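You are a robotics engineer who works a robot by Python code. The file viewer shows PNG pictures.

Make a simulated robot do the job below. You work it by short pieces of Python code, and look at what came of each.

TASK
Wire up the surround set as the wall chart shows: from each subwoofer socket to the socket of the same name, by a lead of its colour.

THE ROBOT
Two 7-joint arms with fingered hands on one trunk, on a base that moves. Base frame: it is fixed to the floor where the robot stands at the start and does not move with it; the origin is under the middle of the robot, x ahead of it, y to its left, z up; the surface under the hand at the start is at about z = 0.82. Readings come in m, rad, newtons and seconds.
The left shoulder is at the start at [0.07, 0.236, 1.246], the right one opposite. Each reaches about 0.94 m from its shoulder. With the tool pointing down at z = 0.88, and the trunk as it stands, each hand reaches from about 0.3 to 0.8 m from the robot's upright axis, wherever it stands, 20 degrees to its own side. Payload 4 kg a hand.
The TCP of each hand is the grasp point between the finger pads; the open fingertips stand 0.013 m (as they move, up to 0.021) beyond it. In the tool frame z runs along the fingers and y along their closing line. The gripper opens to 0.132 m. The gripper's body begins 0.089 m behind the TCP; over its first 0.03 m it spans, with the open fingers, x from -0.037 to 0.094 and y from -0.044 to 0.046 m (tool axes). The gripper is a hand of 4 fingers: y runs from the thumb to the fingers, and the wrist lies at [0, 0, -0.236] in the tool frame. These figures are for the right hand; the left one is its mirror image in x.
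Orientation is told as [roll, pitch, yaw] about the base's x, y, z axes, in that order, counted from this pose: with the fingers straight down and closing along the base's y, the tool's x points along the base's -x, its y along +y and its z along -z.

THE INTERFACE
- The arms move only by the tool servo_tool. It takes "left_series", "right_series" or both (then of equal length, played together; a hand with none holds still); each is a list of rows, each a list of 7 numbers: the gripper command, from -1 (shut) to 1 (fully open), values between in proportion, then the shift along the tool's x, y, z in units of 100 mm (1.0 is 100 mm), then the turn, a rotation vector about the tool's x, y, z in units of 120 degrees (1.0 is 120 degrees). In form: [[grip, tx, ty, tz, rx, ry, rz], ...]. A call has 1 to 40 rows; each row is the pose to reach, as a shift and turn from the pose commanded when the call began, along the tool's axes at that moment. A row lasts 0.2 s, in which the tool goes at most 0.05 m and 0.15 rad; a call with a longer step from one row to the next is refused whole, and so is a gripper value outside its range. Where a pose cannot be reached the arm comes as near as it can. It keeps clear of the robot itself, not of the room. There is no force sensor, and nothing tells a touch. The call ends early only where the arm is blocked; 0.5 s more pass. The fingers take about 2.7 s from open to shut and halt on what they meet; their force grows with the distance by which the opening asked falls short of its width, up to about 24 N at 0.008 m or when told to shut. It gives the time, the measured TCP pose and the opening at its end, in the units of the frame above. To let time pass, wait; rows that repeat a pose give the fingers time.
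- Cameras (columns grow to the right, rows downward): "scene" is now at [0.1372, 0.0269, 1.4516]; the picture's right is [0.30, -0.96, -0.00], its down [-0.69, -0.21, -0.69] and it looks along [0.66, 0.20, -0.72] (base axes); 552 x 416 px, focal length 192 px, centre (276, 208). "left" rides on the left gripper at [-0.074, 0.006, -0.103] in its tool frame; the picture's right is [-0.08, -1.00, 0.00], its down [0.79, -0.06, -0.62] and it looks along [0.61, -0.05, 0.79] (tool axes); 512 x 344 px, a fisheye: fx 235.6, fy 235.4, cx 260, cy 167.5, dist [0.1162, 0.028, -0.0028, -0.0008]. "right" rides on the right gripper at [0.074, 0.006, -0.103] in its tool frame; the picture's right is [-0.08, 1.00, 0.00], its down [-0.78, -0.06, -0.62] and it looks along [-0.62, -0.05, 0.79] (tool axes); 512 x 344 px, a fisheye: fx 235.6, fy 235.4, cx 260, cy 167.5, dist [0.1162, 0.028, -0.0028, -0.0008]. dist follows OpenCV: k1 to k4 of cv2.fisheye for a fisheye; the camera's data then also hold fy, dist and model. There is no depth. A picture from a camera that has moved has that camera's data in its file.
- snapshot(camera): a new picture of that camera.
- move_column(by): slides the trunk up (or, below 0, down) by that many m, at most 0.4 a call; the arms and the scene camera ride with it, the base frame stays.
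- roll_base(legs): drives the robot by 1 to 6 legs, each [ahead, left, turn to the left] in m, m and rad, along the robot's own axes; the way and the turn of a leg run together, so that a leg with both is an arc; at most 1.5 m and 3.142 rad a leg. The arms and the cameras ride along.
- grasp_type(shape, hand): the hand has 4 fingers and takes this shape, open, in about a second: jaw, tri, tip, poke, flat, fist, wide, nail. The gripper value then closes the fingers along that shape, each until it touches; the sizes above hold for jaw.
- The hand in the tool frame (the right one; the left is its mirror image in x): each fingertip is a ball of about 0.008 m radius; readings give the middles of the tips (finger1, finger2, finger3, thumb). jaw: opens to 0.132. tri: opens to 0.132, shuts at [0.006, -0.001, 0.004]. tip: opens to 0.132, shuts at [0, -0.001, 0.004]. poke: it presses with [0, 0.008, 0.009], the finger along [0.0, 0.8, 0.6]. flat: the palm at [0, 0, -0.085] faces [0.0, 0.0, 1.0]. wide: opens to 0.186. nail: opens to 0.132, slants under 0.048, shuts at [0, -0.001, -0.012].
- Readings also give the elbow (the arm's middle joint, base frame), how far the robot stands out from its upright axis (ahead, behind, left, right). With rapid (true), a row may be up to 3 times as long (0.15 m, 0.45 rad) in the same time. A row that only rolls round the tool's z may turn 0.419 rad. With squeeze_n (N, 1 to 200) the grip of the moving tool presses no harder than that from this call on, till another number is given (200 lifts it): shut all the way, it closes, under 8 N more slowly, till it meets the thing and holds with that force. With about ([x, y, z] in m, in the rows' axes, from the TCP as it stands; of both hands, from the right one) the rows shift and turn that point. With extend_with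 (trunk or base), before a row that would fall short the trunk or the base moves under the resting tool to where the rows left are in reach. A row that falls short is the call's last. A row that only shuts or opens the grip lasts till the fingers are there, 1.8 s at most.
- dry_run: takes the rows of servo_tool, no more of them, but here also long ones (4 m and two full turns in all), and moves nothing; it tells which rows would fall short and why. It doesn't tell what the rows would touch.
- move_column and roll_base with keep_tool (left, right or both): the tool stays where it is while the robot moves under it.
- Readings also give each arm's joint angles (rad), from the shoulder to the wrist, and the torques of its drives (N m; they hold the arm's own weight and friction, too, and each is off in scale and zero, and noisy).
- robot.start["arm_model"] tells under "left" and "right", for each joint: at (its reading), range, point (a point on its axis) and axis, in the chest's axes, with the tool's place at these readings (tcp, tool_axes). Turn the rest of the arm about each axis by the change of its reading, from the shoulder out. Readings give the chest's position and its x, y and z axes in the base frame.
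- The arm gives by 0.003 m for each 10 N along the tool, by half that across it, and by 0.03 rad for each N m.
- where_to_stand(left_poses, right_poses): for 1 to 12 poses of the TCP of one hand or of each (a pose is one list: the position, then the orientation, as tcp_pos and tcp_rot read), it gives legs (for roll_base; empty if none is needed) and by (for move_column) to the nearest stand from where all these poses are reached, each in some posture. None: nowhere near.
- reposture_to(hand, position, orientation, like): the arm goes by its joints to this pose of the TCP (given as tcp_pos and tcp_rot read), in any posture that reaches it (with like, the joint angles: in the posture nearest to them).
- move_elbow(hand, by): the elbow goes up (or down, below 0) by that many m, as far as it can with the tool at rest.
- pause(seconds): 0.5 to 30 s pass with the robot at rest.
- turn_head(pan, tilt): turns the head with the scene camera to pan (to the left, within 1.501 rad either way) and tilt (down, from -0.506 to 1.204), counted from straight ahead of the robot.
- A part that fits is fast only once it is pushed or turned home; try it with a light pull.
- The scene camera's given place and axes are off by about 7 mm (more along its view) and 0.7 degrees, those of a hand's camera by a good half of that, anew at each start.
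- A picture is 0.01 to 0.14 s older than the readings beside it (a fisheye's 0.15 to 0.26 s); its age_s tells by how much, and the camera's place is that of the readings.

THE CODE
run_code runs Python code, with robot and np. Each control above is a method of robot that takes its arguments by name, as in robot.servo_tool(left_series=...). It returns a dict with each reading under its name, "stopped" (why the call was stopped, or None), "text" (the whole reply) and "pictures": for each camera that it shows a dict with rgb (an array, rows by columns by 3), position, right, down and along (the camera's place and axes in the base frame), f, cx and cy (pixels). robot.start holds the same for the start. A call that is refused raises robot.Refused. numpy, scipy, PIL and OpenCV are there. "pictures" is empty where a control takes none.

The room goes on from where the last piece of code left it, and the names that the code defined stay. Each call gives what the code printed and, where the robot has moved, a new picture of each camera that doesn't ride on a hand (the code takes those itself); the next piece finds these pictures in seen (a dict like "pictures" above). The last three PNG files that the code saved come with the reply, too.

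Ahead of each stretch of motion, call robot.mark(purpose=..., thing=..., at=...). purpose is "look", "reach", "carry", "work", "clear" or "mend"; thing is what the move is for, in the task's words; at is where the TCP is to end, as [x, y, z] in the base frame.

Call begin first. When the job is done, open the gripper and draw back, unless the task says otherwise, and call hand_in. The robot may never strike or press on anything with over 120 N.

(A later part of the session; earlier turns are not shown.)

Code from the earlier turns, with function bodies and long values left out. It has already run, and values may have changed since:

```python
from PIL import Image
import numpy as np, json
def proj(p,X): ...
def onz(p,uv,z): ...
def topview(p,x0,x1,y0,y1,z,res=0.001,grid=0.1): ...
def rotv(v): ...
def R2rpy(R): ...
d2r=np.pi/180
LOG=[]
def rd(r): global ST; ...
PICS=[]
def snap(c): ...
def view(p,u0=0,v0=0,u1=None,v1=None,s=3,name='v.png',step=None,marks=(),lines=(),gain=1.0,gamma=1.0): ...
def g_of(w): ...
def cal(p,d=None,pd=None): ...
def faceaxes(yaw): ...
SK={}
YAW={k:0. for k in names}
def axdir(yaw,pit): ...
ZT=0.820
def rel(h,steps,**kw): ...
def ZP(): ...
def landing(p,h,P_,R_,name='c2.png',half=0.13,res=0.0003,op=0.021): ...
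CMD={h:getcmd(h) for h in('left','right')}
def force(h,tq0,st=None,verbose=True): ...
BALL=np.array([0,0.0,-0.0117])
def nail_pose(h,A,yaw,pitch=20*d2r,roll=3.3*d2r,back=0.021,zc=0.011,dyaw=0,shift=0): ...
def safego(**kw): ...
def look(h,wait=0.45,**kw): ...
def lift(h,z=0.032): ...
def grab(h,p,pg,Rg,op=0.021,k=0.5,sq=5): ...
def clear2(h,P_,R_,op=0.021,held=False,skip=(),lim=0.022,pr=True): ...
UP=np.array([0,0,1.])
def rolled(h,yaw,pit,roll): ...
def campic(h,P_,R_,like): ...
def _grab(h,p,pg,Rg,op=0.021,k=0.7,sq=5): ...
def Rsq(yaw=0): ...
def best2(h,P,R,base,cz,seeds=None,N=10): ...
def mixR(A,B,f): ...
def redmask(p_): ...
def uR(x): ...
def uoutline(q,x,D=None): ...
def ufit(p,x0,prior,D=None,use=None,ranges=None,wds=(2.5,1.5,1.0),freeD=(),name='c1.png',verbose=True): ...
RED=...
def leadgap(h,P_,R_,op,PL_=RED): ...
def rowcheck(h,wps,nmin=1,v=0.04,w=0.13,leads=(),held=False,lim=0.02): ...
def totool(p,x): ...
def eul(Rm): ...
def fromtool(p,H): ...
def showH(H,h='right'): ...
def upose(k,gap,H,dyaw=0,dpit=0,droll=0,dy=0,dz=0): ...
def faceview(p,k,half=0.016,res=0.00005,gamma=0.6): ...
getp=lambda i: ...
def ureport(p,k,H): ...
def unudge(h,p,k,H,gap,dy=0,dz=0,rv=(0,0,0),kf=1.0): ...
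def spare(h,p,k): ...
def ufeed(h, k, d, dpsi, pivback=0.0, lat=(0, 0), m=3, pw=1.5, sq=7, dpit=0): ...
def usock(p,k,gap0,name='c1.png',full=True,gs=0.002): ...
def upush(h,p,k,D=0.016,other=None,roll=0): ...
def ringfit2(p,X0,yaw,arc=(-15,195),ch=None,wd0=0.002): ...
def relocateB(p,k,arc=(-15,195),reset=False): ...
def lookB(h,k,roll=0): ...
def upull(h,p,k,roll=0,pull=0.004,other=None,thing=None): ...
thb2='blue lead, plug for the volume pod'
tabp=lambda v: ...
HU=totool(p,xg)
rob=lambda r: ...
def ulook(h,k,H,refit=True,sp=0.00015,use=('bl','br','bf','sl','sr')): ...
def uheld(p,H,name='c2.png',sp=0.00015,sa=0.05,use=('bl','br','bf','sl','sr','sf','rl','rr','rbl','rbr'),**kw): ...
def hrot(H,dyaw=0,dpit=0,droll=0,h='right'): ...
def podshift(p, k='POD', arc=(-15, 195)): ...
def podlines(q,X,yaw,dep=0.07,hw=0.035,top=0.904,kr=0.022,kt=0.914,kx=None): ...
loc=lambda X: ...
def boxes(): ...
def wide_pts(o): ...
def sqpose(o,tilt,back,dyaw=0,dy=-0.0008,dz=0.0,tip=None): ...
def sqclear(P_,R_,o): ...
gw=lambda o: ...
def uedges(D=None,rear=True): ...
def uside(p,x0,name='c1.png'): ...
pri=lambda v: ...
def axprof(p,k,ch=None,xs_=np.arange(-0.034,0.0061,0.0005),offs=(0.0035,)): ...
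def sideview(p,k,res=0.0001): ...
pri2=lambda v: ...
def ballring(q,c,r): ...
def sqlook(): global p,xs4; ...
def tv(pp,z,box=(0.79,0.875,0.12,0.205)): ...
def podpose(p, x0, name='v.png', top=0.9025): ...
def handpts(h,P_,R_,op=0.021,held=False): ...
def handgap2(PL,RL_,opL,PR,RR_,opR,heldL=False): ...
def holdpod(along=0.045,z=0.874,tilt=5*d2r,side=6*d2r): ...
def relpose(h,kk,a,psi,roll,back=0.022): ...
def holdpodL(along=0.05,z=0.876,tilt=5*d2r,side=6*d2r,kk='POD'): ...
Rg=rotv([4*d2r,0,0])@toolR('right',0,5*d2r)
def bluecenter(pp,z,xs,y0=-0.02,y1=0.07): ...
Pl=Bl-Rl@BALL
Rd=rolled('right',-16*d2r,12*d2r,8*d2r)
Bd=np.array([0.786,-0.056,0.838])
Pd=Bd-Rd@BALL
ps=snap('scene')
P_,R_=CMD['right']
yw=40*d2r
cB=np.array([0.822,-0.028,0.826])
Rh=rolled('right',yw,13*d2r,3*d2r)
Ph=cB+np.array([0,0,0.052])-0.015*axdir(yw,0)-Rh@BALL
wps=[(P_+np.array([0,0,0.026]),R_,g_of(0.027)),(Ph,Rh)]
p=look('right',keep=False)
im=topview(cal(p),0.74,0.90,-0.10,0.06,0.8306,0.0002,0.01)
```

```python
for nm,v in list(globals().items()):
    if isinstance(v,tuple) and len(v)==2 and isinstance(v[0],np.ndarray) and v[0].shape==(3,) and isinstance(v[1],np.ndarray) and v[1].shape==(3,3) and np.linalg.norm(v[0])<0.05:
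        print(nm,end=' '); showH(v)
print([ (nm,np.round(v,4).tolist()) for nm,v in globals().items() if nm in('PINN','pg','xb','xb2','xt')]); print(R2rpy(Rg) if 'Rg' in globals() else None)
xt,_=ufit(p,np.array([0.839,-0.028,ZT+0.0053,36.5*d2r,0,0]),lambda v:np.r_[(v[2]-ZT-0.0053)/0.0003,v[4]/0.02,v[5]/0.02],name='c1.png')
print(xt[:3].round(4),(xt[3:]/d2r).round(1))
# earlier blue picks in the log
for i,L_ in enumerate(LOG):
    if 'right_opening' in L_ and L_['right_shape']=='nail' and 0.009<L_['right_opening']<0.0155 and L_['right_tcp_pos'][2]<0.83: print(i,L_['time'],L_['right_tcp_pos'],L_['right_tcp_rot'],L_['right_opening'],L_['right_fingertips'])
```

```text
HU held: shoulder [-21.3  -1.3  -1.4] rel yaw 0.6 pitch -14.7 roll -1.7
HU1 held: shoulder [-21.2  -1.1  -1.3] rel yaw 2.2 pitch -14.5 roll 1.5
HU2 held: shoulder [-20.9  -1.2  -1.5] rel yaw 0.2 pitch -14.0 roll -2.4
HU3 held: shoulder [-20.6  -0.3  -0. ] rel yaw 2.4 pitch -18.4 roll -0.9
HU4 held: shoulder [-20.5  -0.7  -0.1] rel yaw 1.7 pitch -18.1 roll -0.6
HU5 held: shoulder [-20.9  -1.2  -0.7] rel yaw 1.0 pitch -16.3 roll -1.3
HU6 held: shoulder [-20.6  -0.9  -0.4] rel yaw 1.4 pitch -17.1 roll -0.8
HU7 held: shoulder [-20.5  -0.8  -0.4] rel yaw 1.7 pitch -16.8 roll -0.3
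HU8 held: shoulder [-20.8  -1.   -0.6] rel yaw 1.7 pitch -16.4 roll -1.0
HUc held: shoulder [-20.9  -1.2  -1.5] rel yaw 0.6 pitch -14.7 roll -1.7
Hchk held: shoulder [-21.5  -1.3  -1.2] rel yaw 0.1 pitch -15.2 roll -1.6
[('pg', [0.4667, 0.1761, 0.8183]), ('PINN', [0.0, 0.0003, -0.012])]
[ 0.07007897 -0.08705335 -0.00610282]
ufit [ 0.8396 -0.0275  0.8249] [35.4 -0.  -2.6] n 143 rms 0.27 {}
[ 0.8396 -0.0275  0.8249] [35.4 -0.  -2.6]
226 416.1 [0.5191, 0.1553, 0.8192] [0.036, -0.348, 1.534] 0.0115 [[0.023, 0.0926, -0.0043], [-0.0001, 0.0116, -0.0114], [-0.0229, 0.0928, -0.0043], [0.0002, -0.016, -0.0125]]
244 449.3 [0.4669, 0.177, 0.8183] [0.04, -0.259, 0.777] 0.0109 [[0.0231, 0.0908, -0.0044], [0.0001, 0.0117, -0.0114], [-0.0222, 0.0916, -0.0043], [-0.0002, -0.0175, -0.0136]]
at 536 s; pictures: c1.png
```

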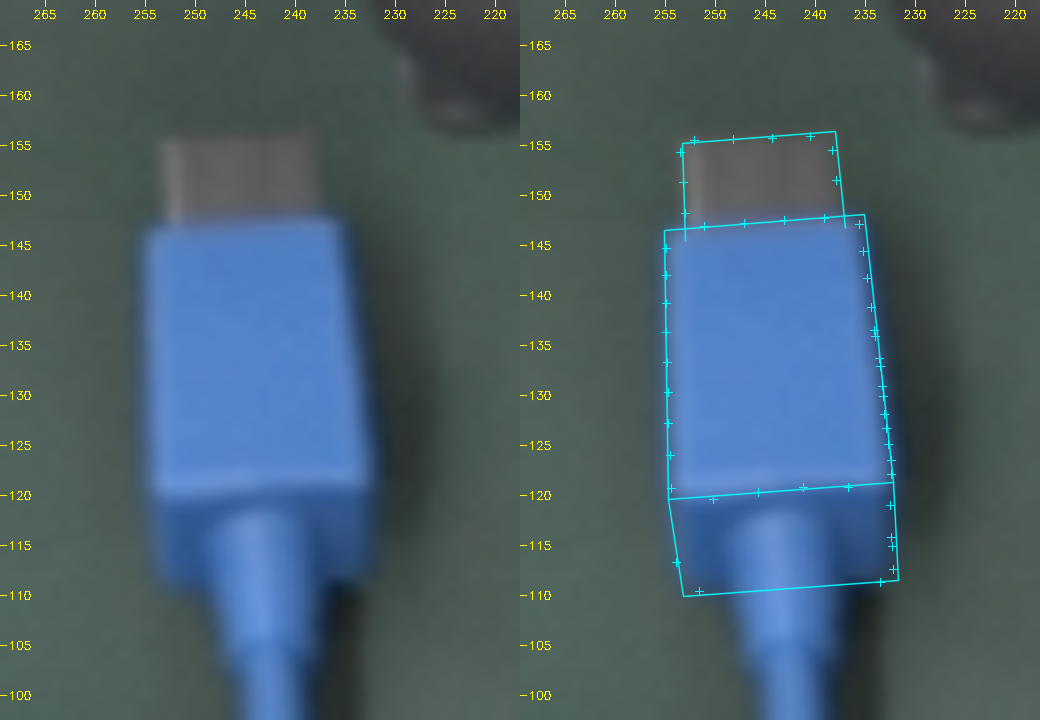

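```python
pg,Rg=nail_pose('right',xt[:3],xt[3],14*d2r,2.5*d2r,0.0225,0.0101,0,0.0008)
print(pg.round(4)); landing(p,'right',pg,Rg,op=0.025); clear2('right',pg,Rg,0.025)
robot.mark(purpose='reach',thing=thb2,at=[float(a) for a in pg])
r=grab('right',p,pg,Rg,op=0.025)
if 0.009<r['right_opening']<0.014:
    robot.mark(purpose='carry',thing=thb2,at=[float(a) for a in pg+np.array([0,0,0.032])])
    lift('right',0.032)
    p=look('right',keep=False); HN=uheld(p,HU,sp=0.001)
    view(p,150,60,370,260,5,'c1.png',gamma=0.7)
```

```text
[ 0.8231 -0.038   0.8185]
bottoms mm: th -0.1  thD 7.2  thP 30.5  f2 1.7  f2D 10.1  f2P 35.6  f1 0.7  f1D 11.5  f3 11.8  f3D 22.6  f3P 48.0  f3K 83.4  cam 60.6  
clear table th 0
right grab: err [-0.6 -0.6  0.3] open 0.0104 stopped None [[0.023, 0.0995, -0.0089], [0.0001, 0.0117, -0.0109], [-0.0224, 0.0924, -0.0044], [0.0, -0.0171, -0.0127]]
right 3 rows; err mm [ 1.5 -2.5  1.4] mrad [-4.  2. -5.] open 0.0103 tq [16.71, 1.8, 5.87, -2.15, 0.13, 0.57, 0.23] stopped None
pic 325 pd [-0.3 -0.2 -0.2 -0.6  0.1  0.7] {'C': [-0.1, 0.0], 'sFR': [0.0, -0.1], 'sRR': [0.1, -0.0]}
ufit [ 0.8422 -0.0288  0.8573] [33.8  0.1 -1.1] n 69 rms 0.25 {}
held: shoulder [-21.9  -2.2  -0.6] rel yaw -1.4 pitch -13.6 roll -3.8
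at 540 s; pictures: scene, c2.png, c1.png
```

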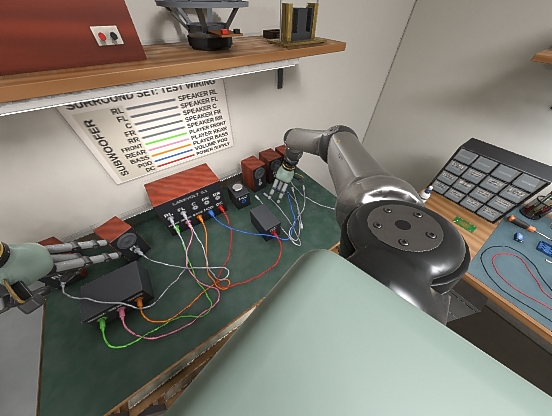

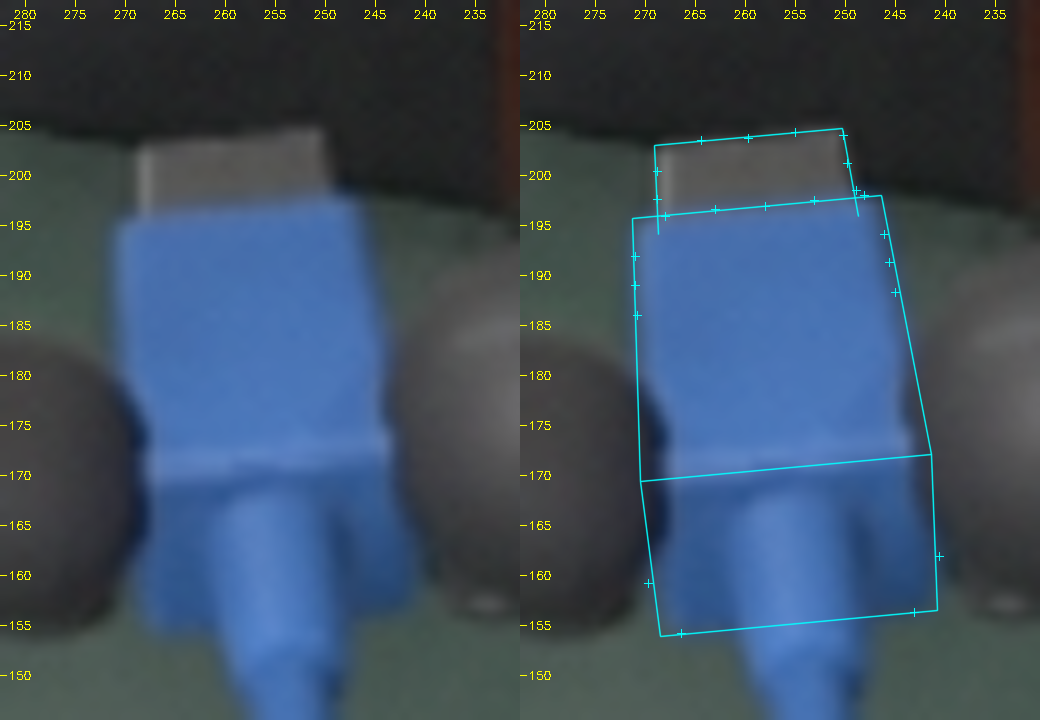

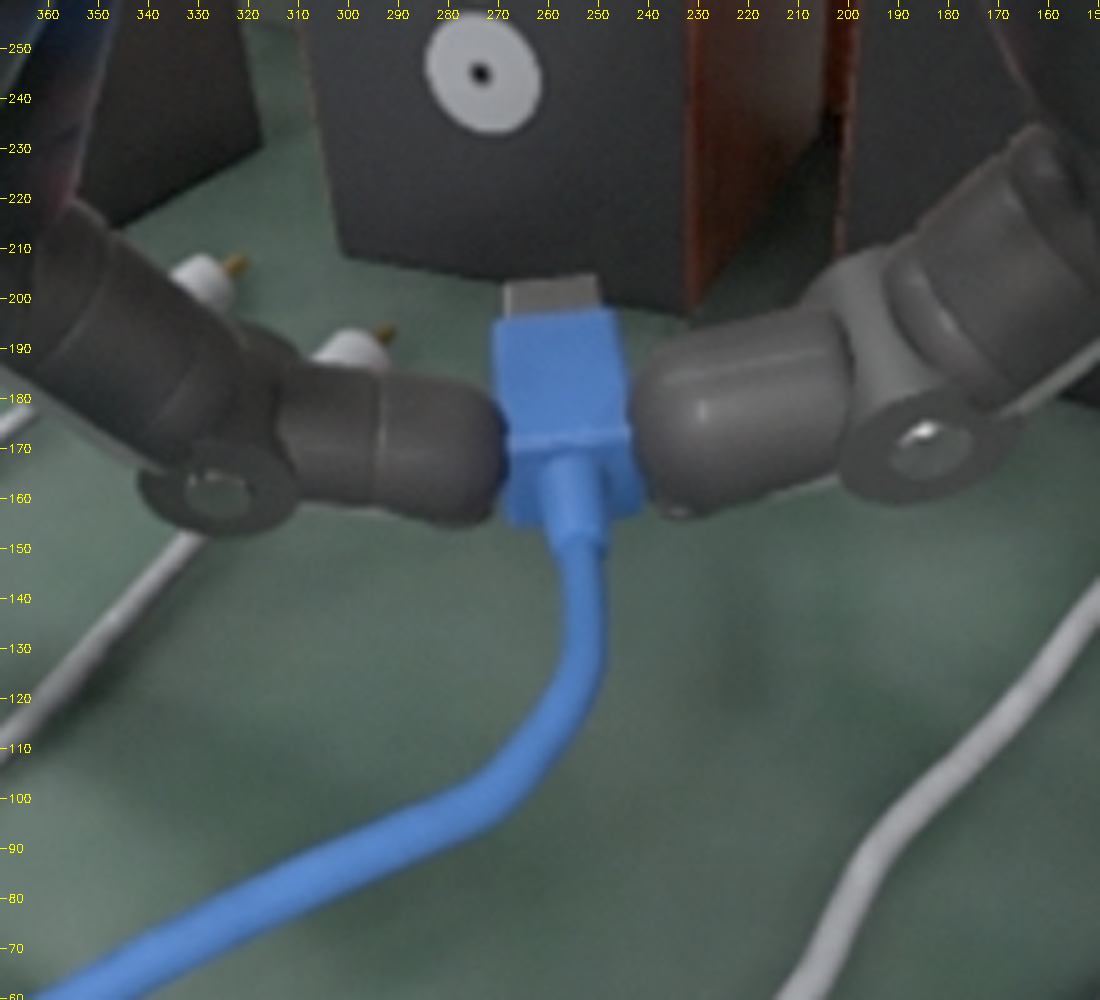

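```python
h='right'; k='POD'; n=axdir(YAW[k],0)
Pp,Rp=upose(k,0.008,HN); P_,R_=CMD[h]; print(Pp.round(4),R2rpy(Rp)/d2r)
wps=[(np.array([0.806,-0.022,0.864]),mixR(R_,Rp,0.85)),(np.array([0.797,0.03,0.866]),Rp),(Pp+np.array([-0.004,-0.05,0.008]),Rp),(Pp,Rp)]
res=rowcheck(h,wps,held=True,leads=[RED],v=0.03)
if min(v[0] for kk,v in res.items() if not kk.startswith('lead'))>=4:
    robot.mark(purpose='carry',thing=thb2,at=[float(a) for a in Pp])
    r=safego(right=wps,v=0.03,squeeze_n=9)
    p=look(h,keep=False); view(p,130,40,390,290,4,'c1.png',gamma=0.7,lines=podlines(cal(p),SK['POD'],YAW['POD'],0.1,0.033,0.9025,0.0235,0.917),marks=[proj(cal(p),SK['POD'])[0]])
```

```text
[0.8029 0.1596 0.8586] [  3.61556849 -13.68307353  -0.98470237]
right 12 rows {'DC': (10.0, 'f1P', 7), 'POD': (16.0, 'f3', 6), 'plug sDC': (4.0, 'f3', 11)}
12 rows; every row is in reach
right
right 12 rows; err mm [ 0.6 -1.8 -1.3] mrad [-2.  1.  4.] open 0.0092 tq [16.76, 1.77, 10.24, 1.83, 0.36, 0.45, 0.23] stopped None
pic 326 pd [ 0.4  0.9 -0.2  1.   0.  -0.6] {'FR': [-0.0, 0.1], 'POD': [0.5, -0.7], 'sBASS': [-0.0, -0.0], 'sFR': [-0.1, 0.2]}
at 544 s; pictures: scene, c1.png
```

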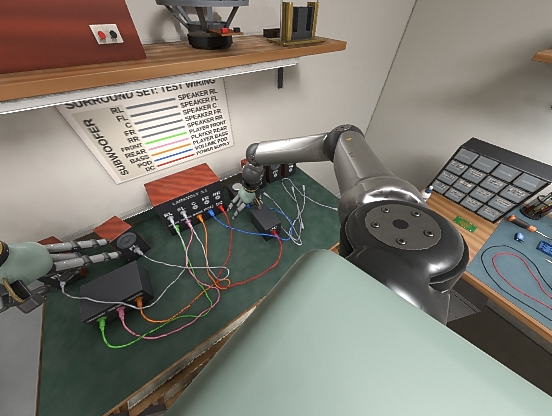

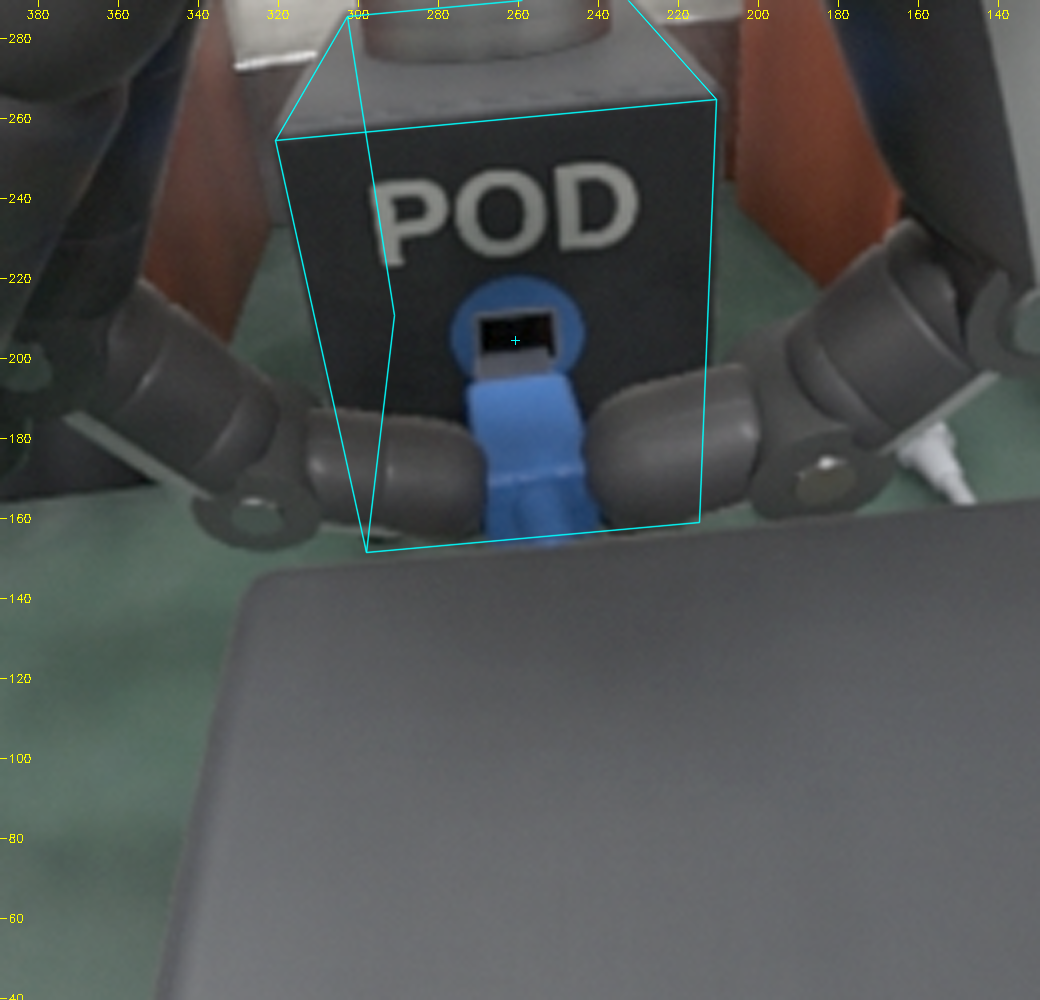

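```python
X0=podshift(p); 
q=cal(p)
# top front edge of the pod
g=p['rgb'].astype(float).mean(2); pts=[]
for u in range(218,315,6):
    v0=proj(q,np.array([[SK[k][0],y_,0.9025] for y_ in np.linspace(0.12,0.2,60)])); vv=np.interp(u,v0[np.argsort(v0[:,0]),0],v0[np.argsort(v0[:,0]),1])
    vs=np.arange(int(vv)-5,int(vv)+6); pr=g[vs,u-1:u+2].mean(1); d=np.diff(pr); j=np.argmax(d); w_=np.clip(d[max(j-2,0):j+3],0,None); pts.append((u,(w_*(vs[:-1]+0.5)[max(j-2,0):j+3]).sum()/w_.sum()))
E=np.array([onz(q,np.array(a),0.9025) for a in pts]); c_=np.polyfit(E[:,1],E[:,0],1); print('edge yaw',-np.arctan(c_[0])/d2r,'x at centre',np.polyval(c_,X0[1]),'res',(E[:,0]-np.polyval(c_,E[:,1])).std(), X0)
```

```text
ring [260.1 205.1] 60 ['FR', 'sBASS', 'sFR'] shift mm [ 0.8 -0.9  0. ]
edge yaw -0.9063730896233505 x at centre 0.8444212167677717 res 0.000299075797429289 [0.84379101 0.15560986 0.8642414 ]
at 544 s; pictures: none, as the robot has not moved
```

```python
SK[k]=X0.copy(); YAW[k]=-1.1*d2r; n=axdir(YAW[k],0)
p,HN1=ulook(h,k,HN); tq0=ST['right_joint torques']
```

```text
pic 327 ring [260.1 205.2] n 60 ['FR', 'sBASS', 'sFR'] pd [ 0.3  0.3 -0.1  1.1  0.1  0.6]
ufit [0.8249 0.157  0.8624] [ 1.7 -2.7 -0.2] n 46 rms 0.27 {}
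held: shoulder [-21.3  -1.2   0.4] rel yaw 1.5 pitch -16.4 roll -3.3
tip - socket mm: depth -8.0 left 1.5 up -2.3 | yaw 2.8 pitch -2.7 roll -0.2
spare tips [[23.0, 84.9, -0.1], [-22.8, 85.0, 0.1]] front gap mm [55.7 11.1] world [[0.781, 0.243, 0.858], [0.826, 0.243, 0.868]]
at 544 s; pictures: c2.png
```

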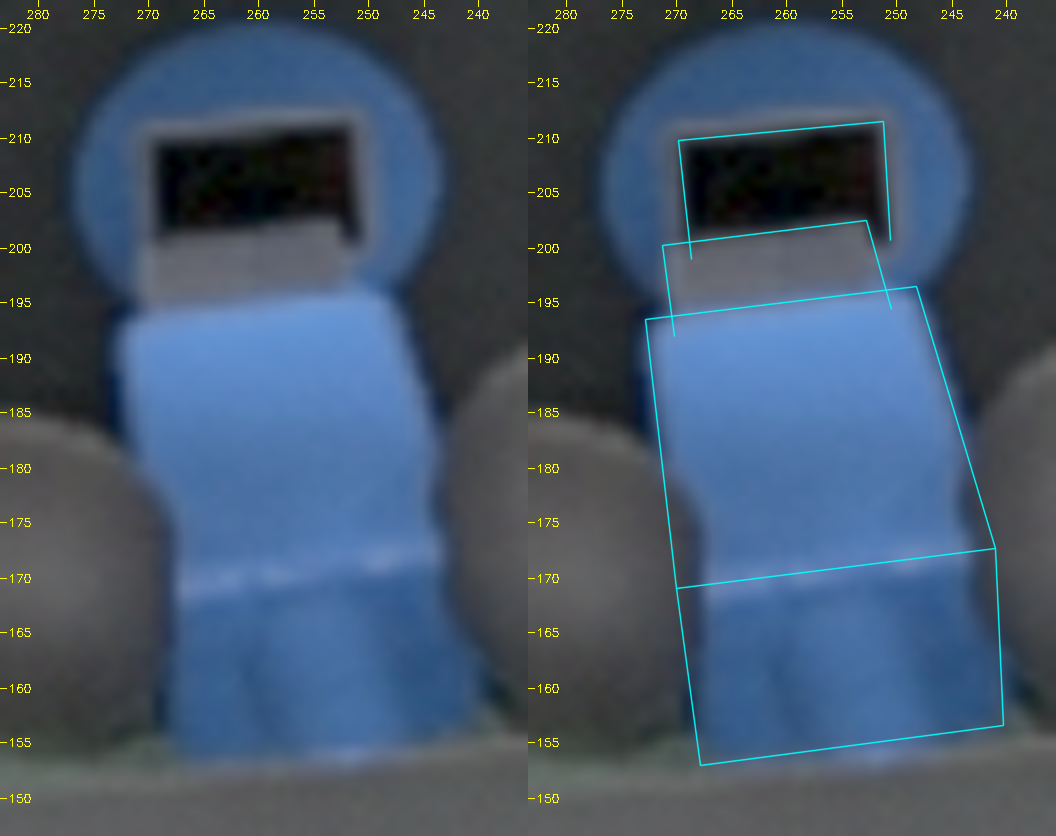

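```python
_,e1,e2=faceaxes(YAW[k])
sh,rv=unudge(h,p,k,HN1,0.001,rv=UP*(-2.3*d2r)-e1*(2.0*d2r))
clear2(h,CMD[h][0]+sh,rotv(rv)@CMD[h][1],0.01,True)
robot.mark(purpose='carry',thing=thb2,at=[float(a) for a in CMD[h][0]+sh])
r=rel(h,[(-1,sh*0.55,rv*0.7),(-1,sh,rv)],squeeze_n=7)
p,HN2=ulook(h,k,HN1); force(h,tq0)
```

```text
nudge [ 7.2 -0.4  1.2]
clear plug sDC f3 7 | DC cam 15
right 2 rows; err mm [-0.3 -1.8 -0.2] mrad [-3.  1. -5.] open 0.0092 tq [17.79, 1.89, 10.33, 1.43, 0.21, 0.41, 0.22] stopped None
pic 328 ring [261.5 196.5] n 60 ['FR', 'RR', 'sBASS', 'sFR'] pd [ 0.4  0.7 -0.1  0.8 -0.2  1.9]
ufit [0.831  0.1556 0.8649] [-2.3 -0.6 -0.4] n 46 rms 0.28 {}
held: shoulder [-21.2  -1.5   0.3] rel yaw 0.1 pitch -16.2 roll -3.8
tip - socket mm: depth -1.8 left -0.5 up 0.6 | yaw -1.2 pitch -0.6 roll -0.4
spare tips [[23.0, 88.8, -2.0], [-23.5, 88.0, -2.2]] front gap mm [45.6  0.9] world [[0.792, 0.248, 0.861], [0.836, 0.245, 0.873]]
force on world N [-0.8 -0.4  1.7] res [ 0.53 -0.35 -0.15 -0.34 -0.01  0.02 -0.01]
at 545 s; pictures: scene, c2.png
```

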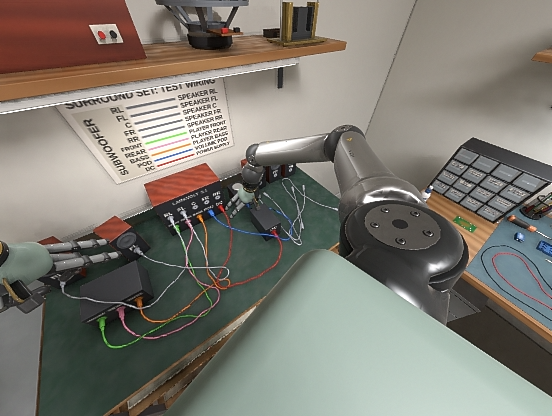

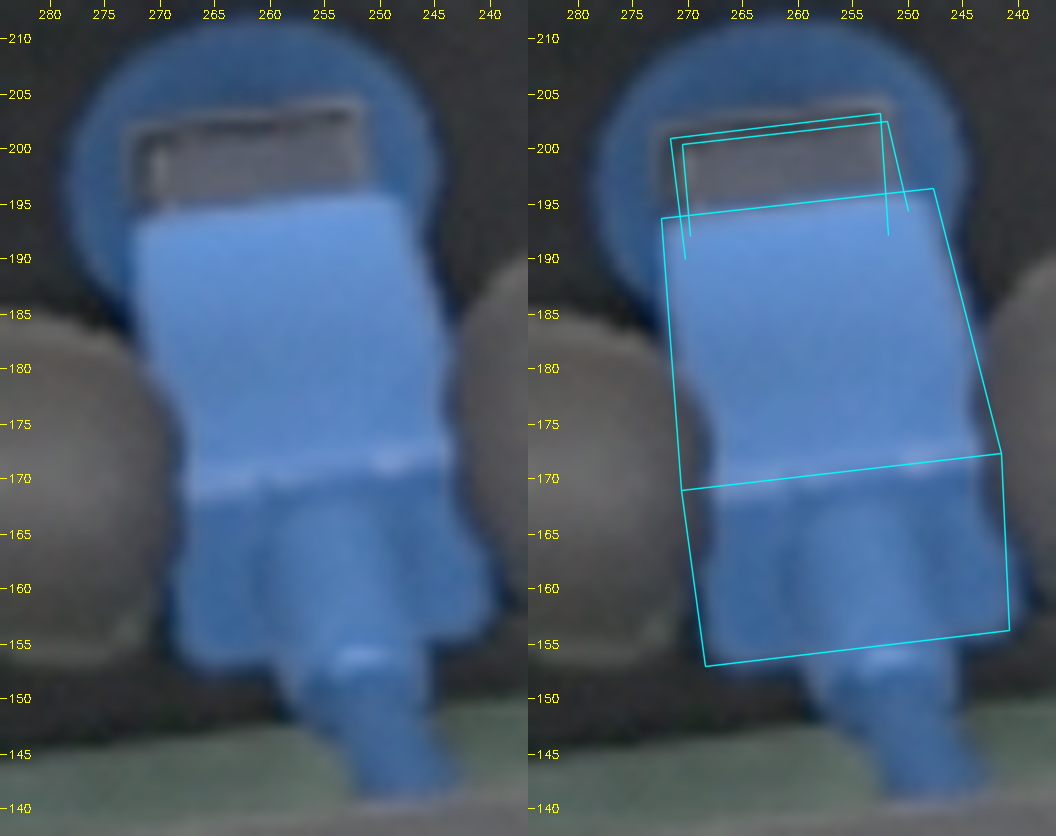

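```python
l=e1*0.0005-e2*0.0006
robot.mark(purpose='work',thing=thb2,at=[float(a) for a in CMD[h][0]+n*0.004])
r=rel(h,[(-1,l+n*0.0008),(-1,l+n*0.0022),(-1,l+n*0.0042)],squeeze_n=7)
p=look(h,keep=False); X1=podshift(p)
p,HN3=ulook(h,k,HN2); force(h,tq0)
```

```text
right 3 rows; err mm [-0.8 -0.9 -0.1] mrad [-2.  3. -5.] open 0.0092 tq [17.82, 1.14, 10.87, 1.51, 0.72, 0.13, 0.24] stopped None
pic 329 pd [ 0.3  0.4 -0.6  0.1  0.3  1.9] {'FR': [0.2, 0.0], 'POD': [-0.1, -0.1], 'sBASS': [-0.0, -0.1], 'sFR': [0.0, 0.0]}
ring [260.2 195.3] 60 ['FR', 'sBASS', 'sFR'] shift mm [0.2 0.1 0. ]
pic 330 ring [260.2 195.3] n 60 ['FR', 'sBASS', 'sFR'] pd [ 0.3  0.3 -0.6  0.2  0.3  1.8]
ufit [0.8338 0.1566 0.8642] [-0.1 -1.  -0.3] n 46 rms 0.30 {}
held: shoulder [-21.1  -1.2   0.5] rel yaw 2.4 pitch -16.7 roll -3.0
tip - socket mm: depth 1.0 left 1.0 up -0.3 | yaw 1.0 pitch -1.0 roll -0.3
spare tips [[23.2, 90.0, -3.2], [-23.3, 89.1, -3.0]] front gap mm [43.2 -1.6] world [[0.794, 0.25, 0.861], [0.839, 0.246, 0.874]]
force on world N [ 1.5 -0.7  0.4] res [ 0.15 -0.76  0.03  0.14 -0.03 -0.05  0.01]
at 546 s; pictures: scene, c2.png
```

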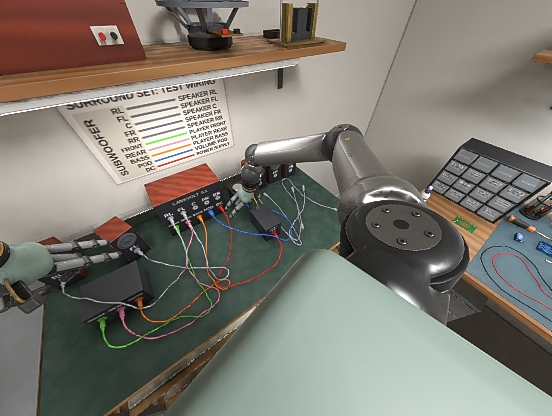

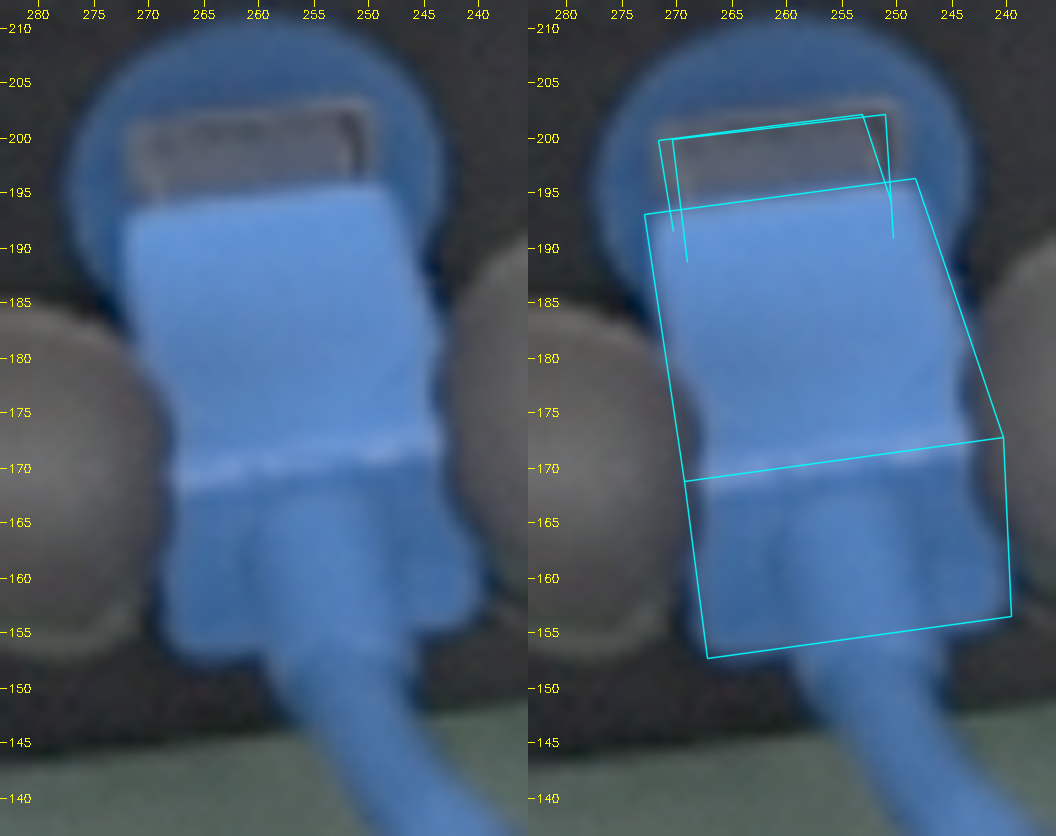

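```python
l=-e1*0.0006
r=rel(h,[(-1,l),(-1,l+n*0.0015),(-1,l+n*0.0035)],squeeze_n=7)
p=look(h,keep=False); X1=podshift(p)
p,HN4=ulook(h,k,HN2); force(h,tq0)
```

```text
right 3 rows; err mm [-1.1 -1.6 -0.1] mrad [-2.  1. -2.] open 0.0101 tq [18.93, 0.71, 11.09, 0.51, 1.08, -0.04, 0.25] stopped None
pic 331 pd [-0.4  0.8 -0.1  0.2  0.2  1.6] {'FR': [0.1, -0.0], 'sBASS': [0.0, -0.1], 'sFR': [0.1, -0.0]}
ring [260.5 192.4] 60 ['FR', 'sBASS', 'sFR'] shift mm [ 0.  -0.2  0. ]
pic 332 ring [260.5 192.4] n 60 ['FR', 'sBASS', 'sFR'] pd [-0.3  1.  -0.2  0.2  0.2  1.1]
ufit [0.8364 0.1556 0.8641] [-3.  -2.4 -0.4] n 42 rms 0.39 {}
held: shoulder [-20.8  -1.7   0.9] rel yaw -0.8 pitch -18.0 roll -4.1
tip - socket mm: depth 3.6 left -0.5 up -0.6 | yaw -1.9 pitch -2.4 roll -0.4
spare tips [[23.4, 86.3, -1.1], [-22.6, 87.1, -1.3]] front gap mm [40.2 -4.1] world [[0.797, 0.246, 0.859], [0.841, 0.244, 0.872]]
force on world N [ 3.1 -1.1  0. ] res [ 0.74 -1.15 -0.12 -0.47 -0.04 -0.01  0.02]
at 547 s; pictures: scene, c2.png
```

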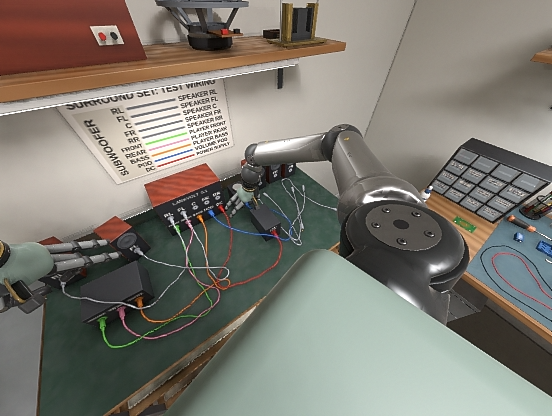

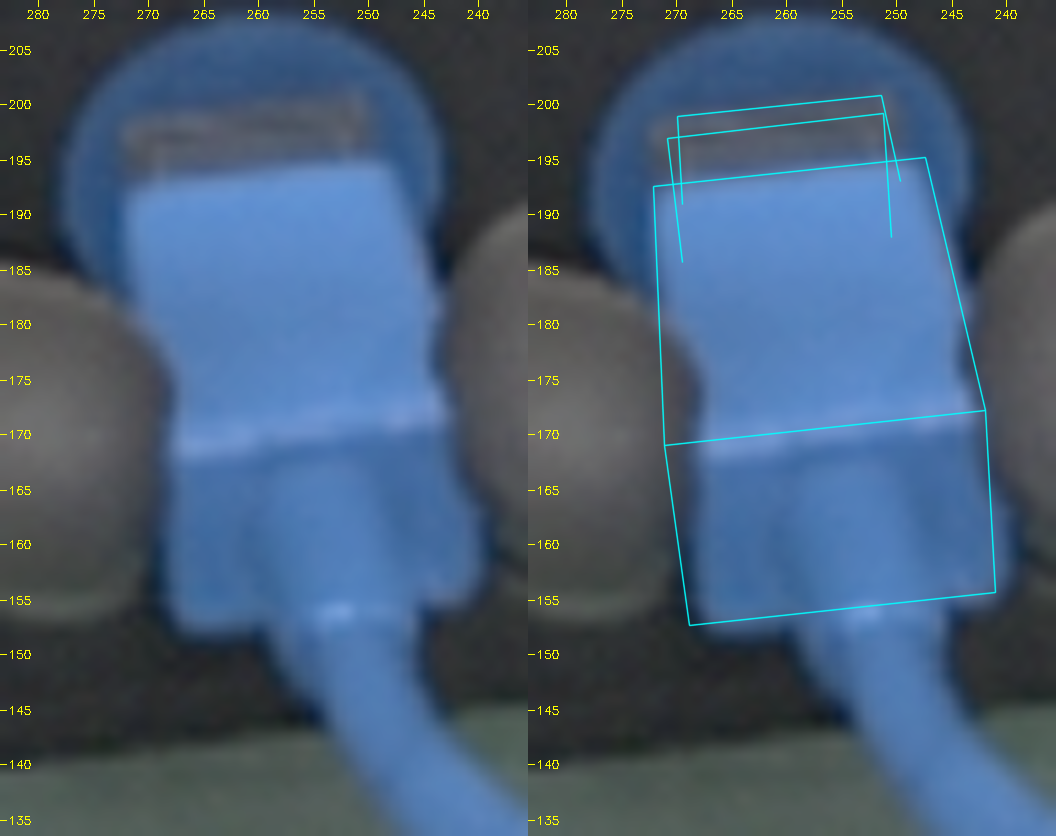

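```python
l=-e2*0.0007+e1*0.0002
r=rel(h,[(-1,l*0.6+n*0.0016),(-1,l+n*0.0034)],squeeze_n=7)
p=look(h,keep=False); X1=podshift(p); SK[k]=X1.copy()
p,HN5=ulook(h,k,HN2); force(h,tq0); xs=usock(p,k,0.006,full=False)
```

```text
right 2 rows; err mm [-0.1 -1.1 -0.3] mrad [-3.  2. -3.] open 0.0101 tq [19.11, 0.9, 11.13, 0.96, 0.97, -0.02, 0.26] stopped None
pic 333 pd [-1.5 -0.3  0.1  0.6 -0.4  1.7] {'FR': [0.2, 0.2], 'POD': [-0.4, -1.7], 'sFR': [0.1, 0.2]}
ring [260.5 193.5] 60 ['FR', 'sBASS', 'sFR'] shift mm [2.8 0.5 0. ]
pic 334 ring [260.5 193.5] n 60 ['FR', 'sFR'] pd [-1.1  0.4  0.3  0.2 -0.1  0.4]
ufit [0.8394 0.1557 0.864 ] [-4.6 -0.8 -0.9] n 41 rms 0.42 {}
held: shoulder [-21.1  -2.    0.3] rel yaw -2.3 pitch -16.3 roll -4.9
tip - socket mm: depth 3.8 left -1.1 up -0.4 | yaw -3.5 pitch -0.8 roll -0.9
spare tips [[23.2, 77.7, 3.4], [-23.3, 77.6, 4.2]] front gap mm [38.8 -6.2] world [[0.801, 0.238, 0.854], [0.846, 0.235, 0.866]]
force on world N [ 2.4 -1.1  1. ] res [ 0.72 -1.1  -0.17 -0.14 -0.04 -0.03  0.03]
ufit [0.8394 0.1563 0.864 ] [-1.   0.4  0.1] n 60 rms 0.36 {}
usock gap 7.2 yaw 0.1 pitch 0.4 roll 0.1
at 548 s; pictures: scene, c2.png, c1.png
```

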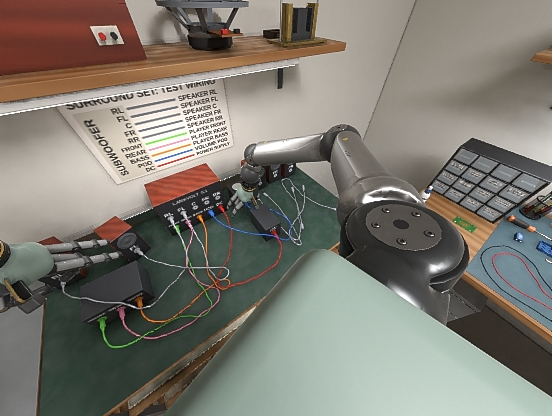

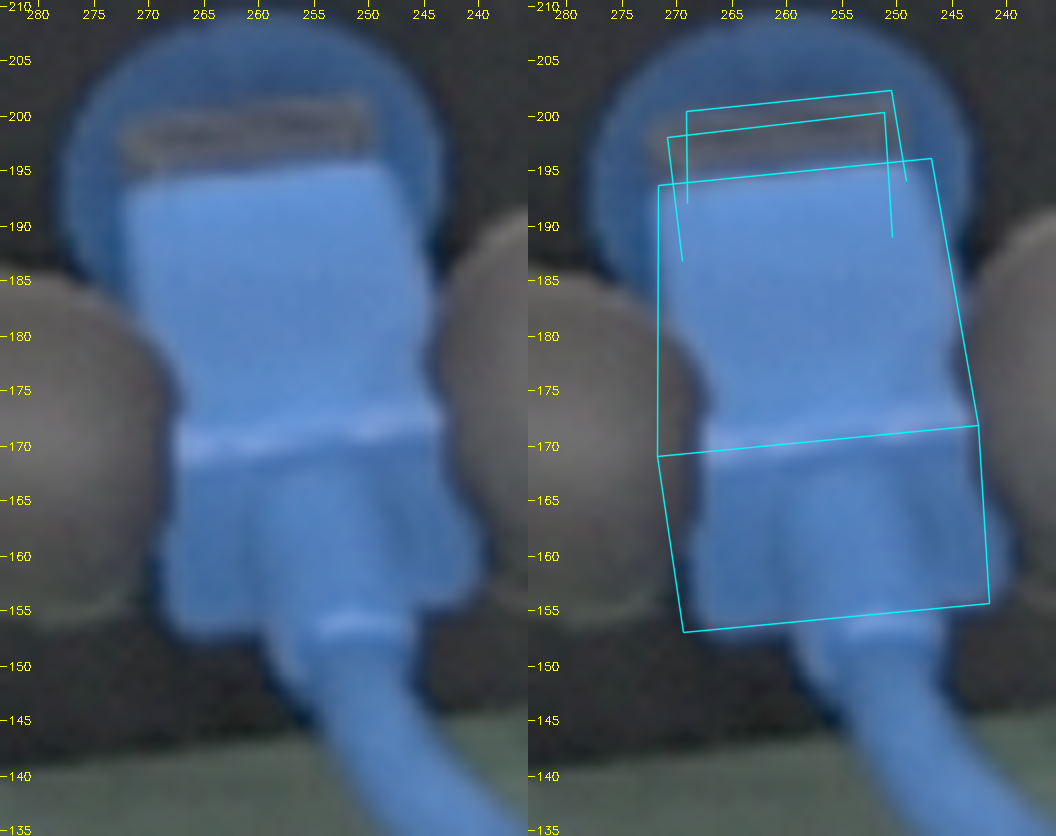

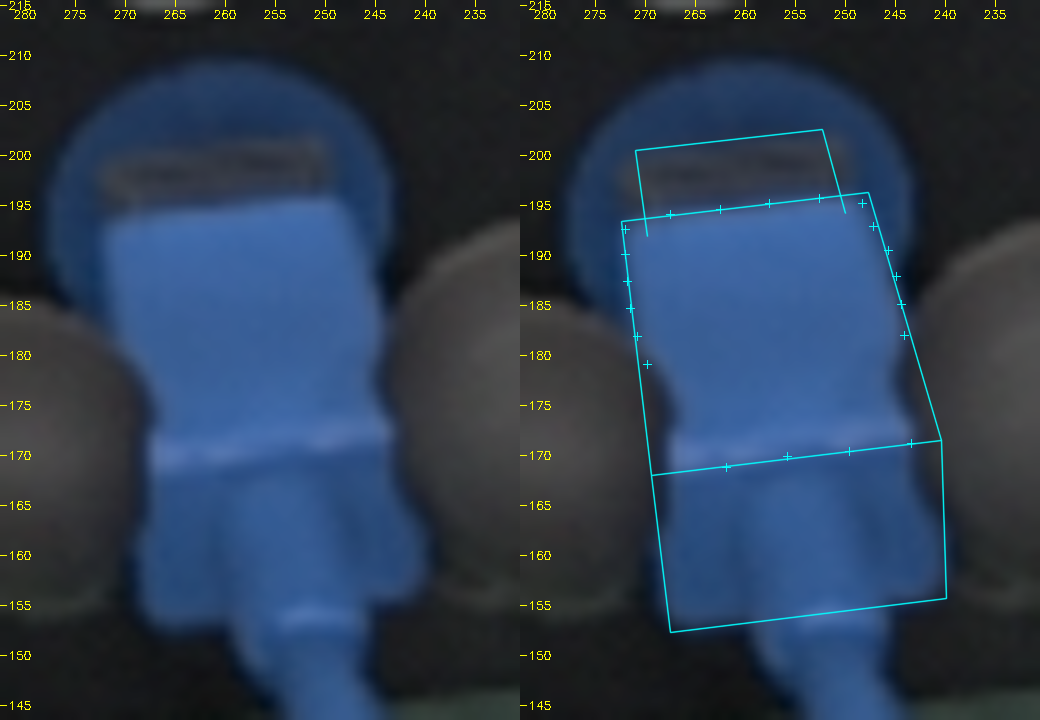

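```python
robot.mark(purpose='clear',thing=thb2,at=[float(a) for a in CMD[h][0]+UP*0.03])
r=rel(h,[(g_of(0.026),(0,0,0))]*2,squeeze_n=20)
p=lookB(h,k); xs=usock(p,k,0.007,full=True); view(p,150,80,370,260,5,'c2.png',gamma=0.6)
```

```text
right 2 rows; err mm [ 0.4 -1.   0.6] mrad [-3.  2. -3.] open 0.0266 tq [17.47, 1.92, 10.04, 1.47, 0.27, 0.32, 0.25] stopped None
pic 335 ring [259.9 192.4] n 59 ['FR', 'sFR'] pd [-0.1  0.4 -0.5  0.8 -0.2  1. ]
ufit [0.8386 0.1556 0.8645] [ 0.9 -0.2 -1. ] n 55 rms 0.48 {}
usock gap 7.9 yaw 2.0 pitch -0.2 roll -1.0
at 549 s; pictures: scene, c1.png, c2.png
```

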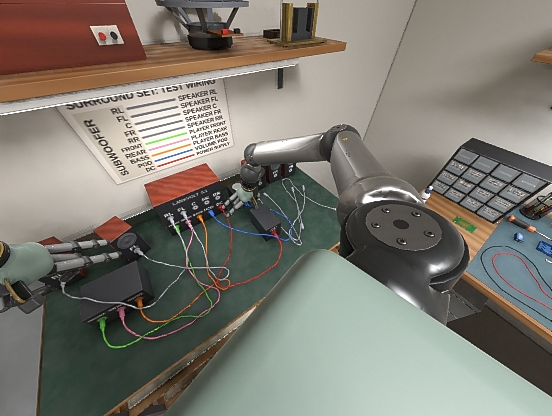

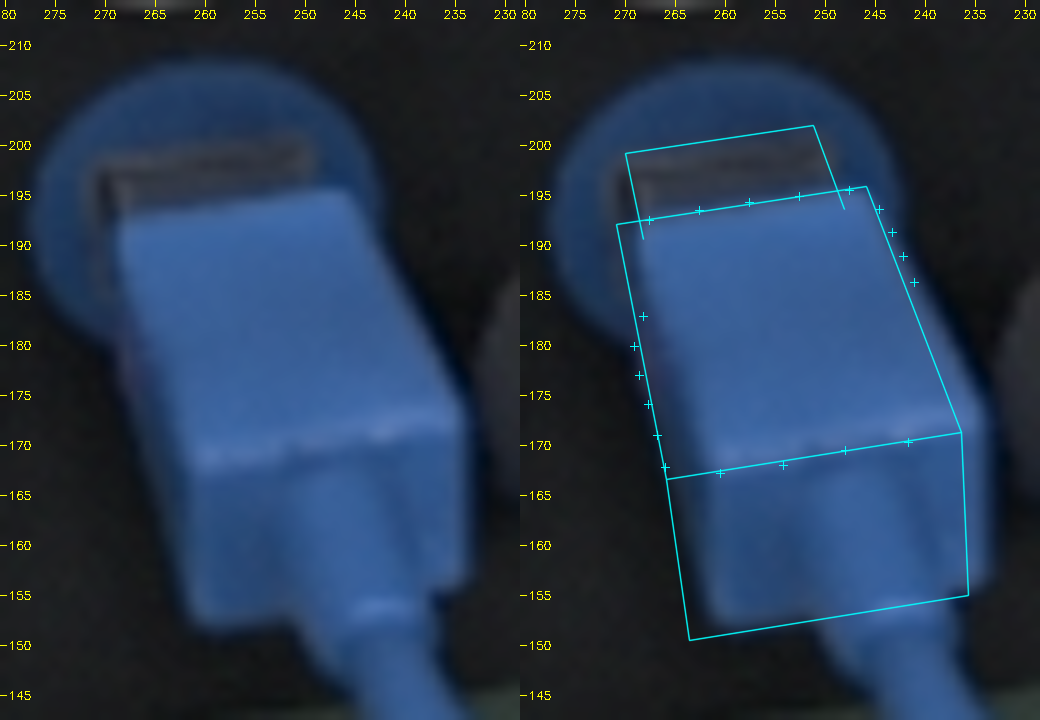

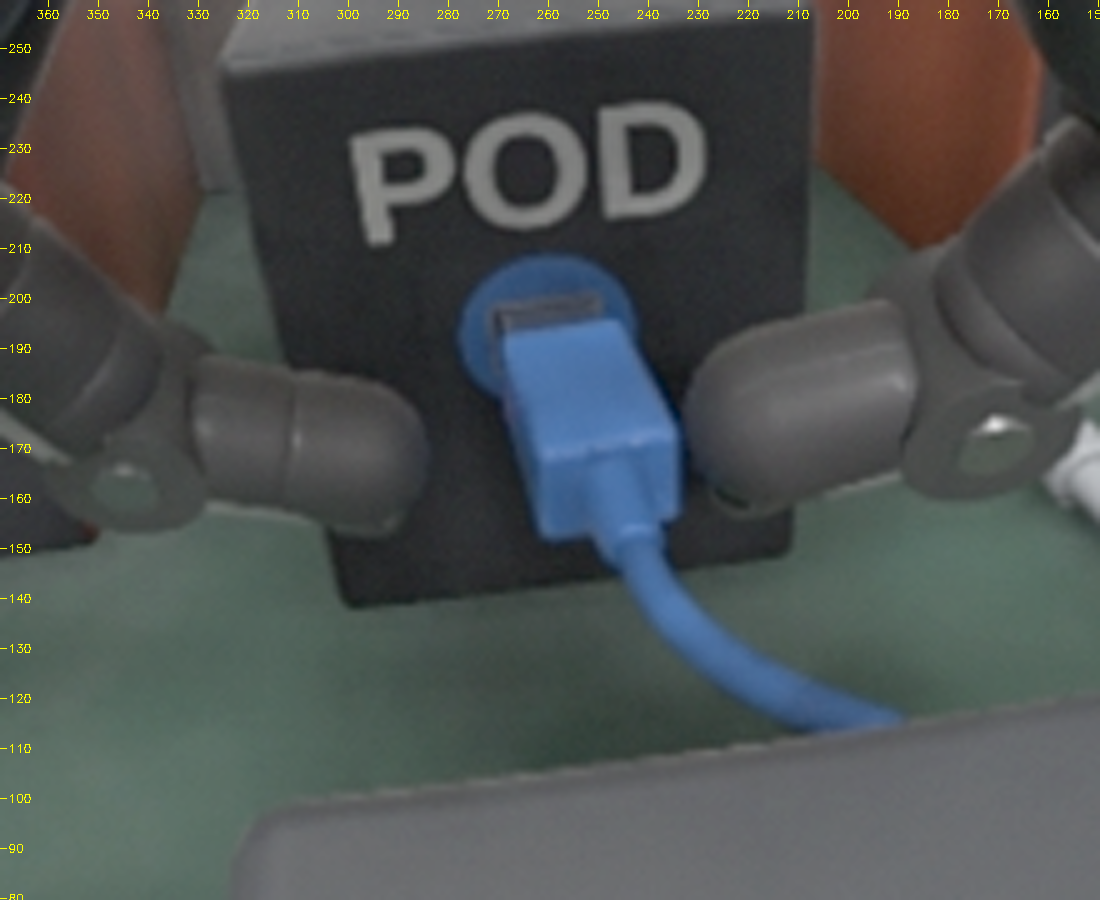

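```python
r=rel(h,[(g_of(0.026),-e1*0.0035)],squeeze_n=20)
p=lookB(h,k)
Xs=SK[k]
def ufree(p,k,gap0,yaw0,name='c1.png'):
    n=axdir(YAW[k],0); Xs=SK[k]
    def pri(v):
        d=axdir(v[3],v[4]); e=Xs-v[:3]; e=e-(e@d)*d; return np.r_[e/0.0005,(v[3]-YAW[k]-yaw0)/0.2,v[4]/0.05,v[5]/0.03,((Xs-v[:3])@n-gap0)/0.002]
    x,_=ufit(p,np.r_[Xs-axdir(YAW[k]+yaw0,0)*gap0,YAW[k]+yaw0,0,0],pri,use=('br','bf','bb','rl','rr','rbl','rbr'),ranges={'bb':(0.05,0.95),'br':(0,1)},name=name)
    print('gap %.1f yaw %.1f pitch %.1f roll %.1f'%((Xs-x[:3])@n*1000,(x[3]-YAW[k])/d2r,x[4]/d2r,x[5]/d2r)); return x
xs=ufree(p,k,0.0075,6*d2r); view(p,150,80,370,260,5,'c2.png',gamma=0.6)
xs_prev=ufree(PICS[335],k,0.0075,6*d2r,name='c3.png')
```

```text
right 1 rows; err mm [ 0.8 -0.6 -1.2] mrad [-3.  2. -3.] open 0.0263 tq [17.23, 1.81, 10.09, 1.52, 0.33, 0.35, 0.22] stopped None
pic 336 ring [260.8 192.4] n 59 ['FR'] pd [-0.4  3.1  0.4 -0.9 -0.7  2.1]
ufit [0.8391 0.1554 0.8642] [ 4.1 -0.2  1.1] n 64 rms 0.27 {}
gap 7.4 yaw 5.2 pitch -0.2 roll 1.1
ufit [0.839  0.1554 0.8644] [ 4.  -0.1  1.1] n 64 rms 0.26 {}
gap 7.5 yaw 5.1 pitch -0.1 roll 1.1
at 550 s; pictures: scene, c1.png, c2.png, c3.png
```

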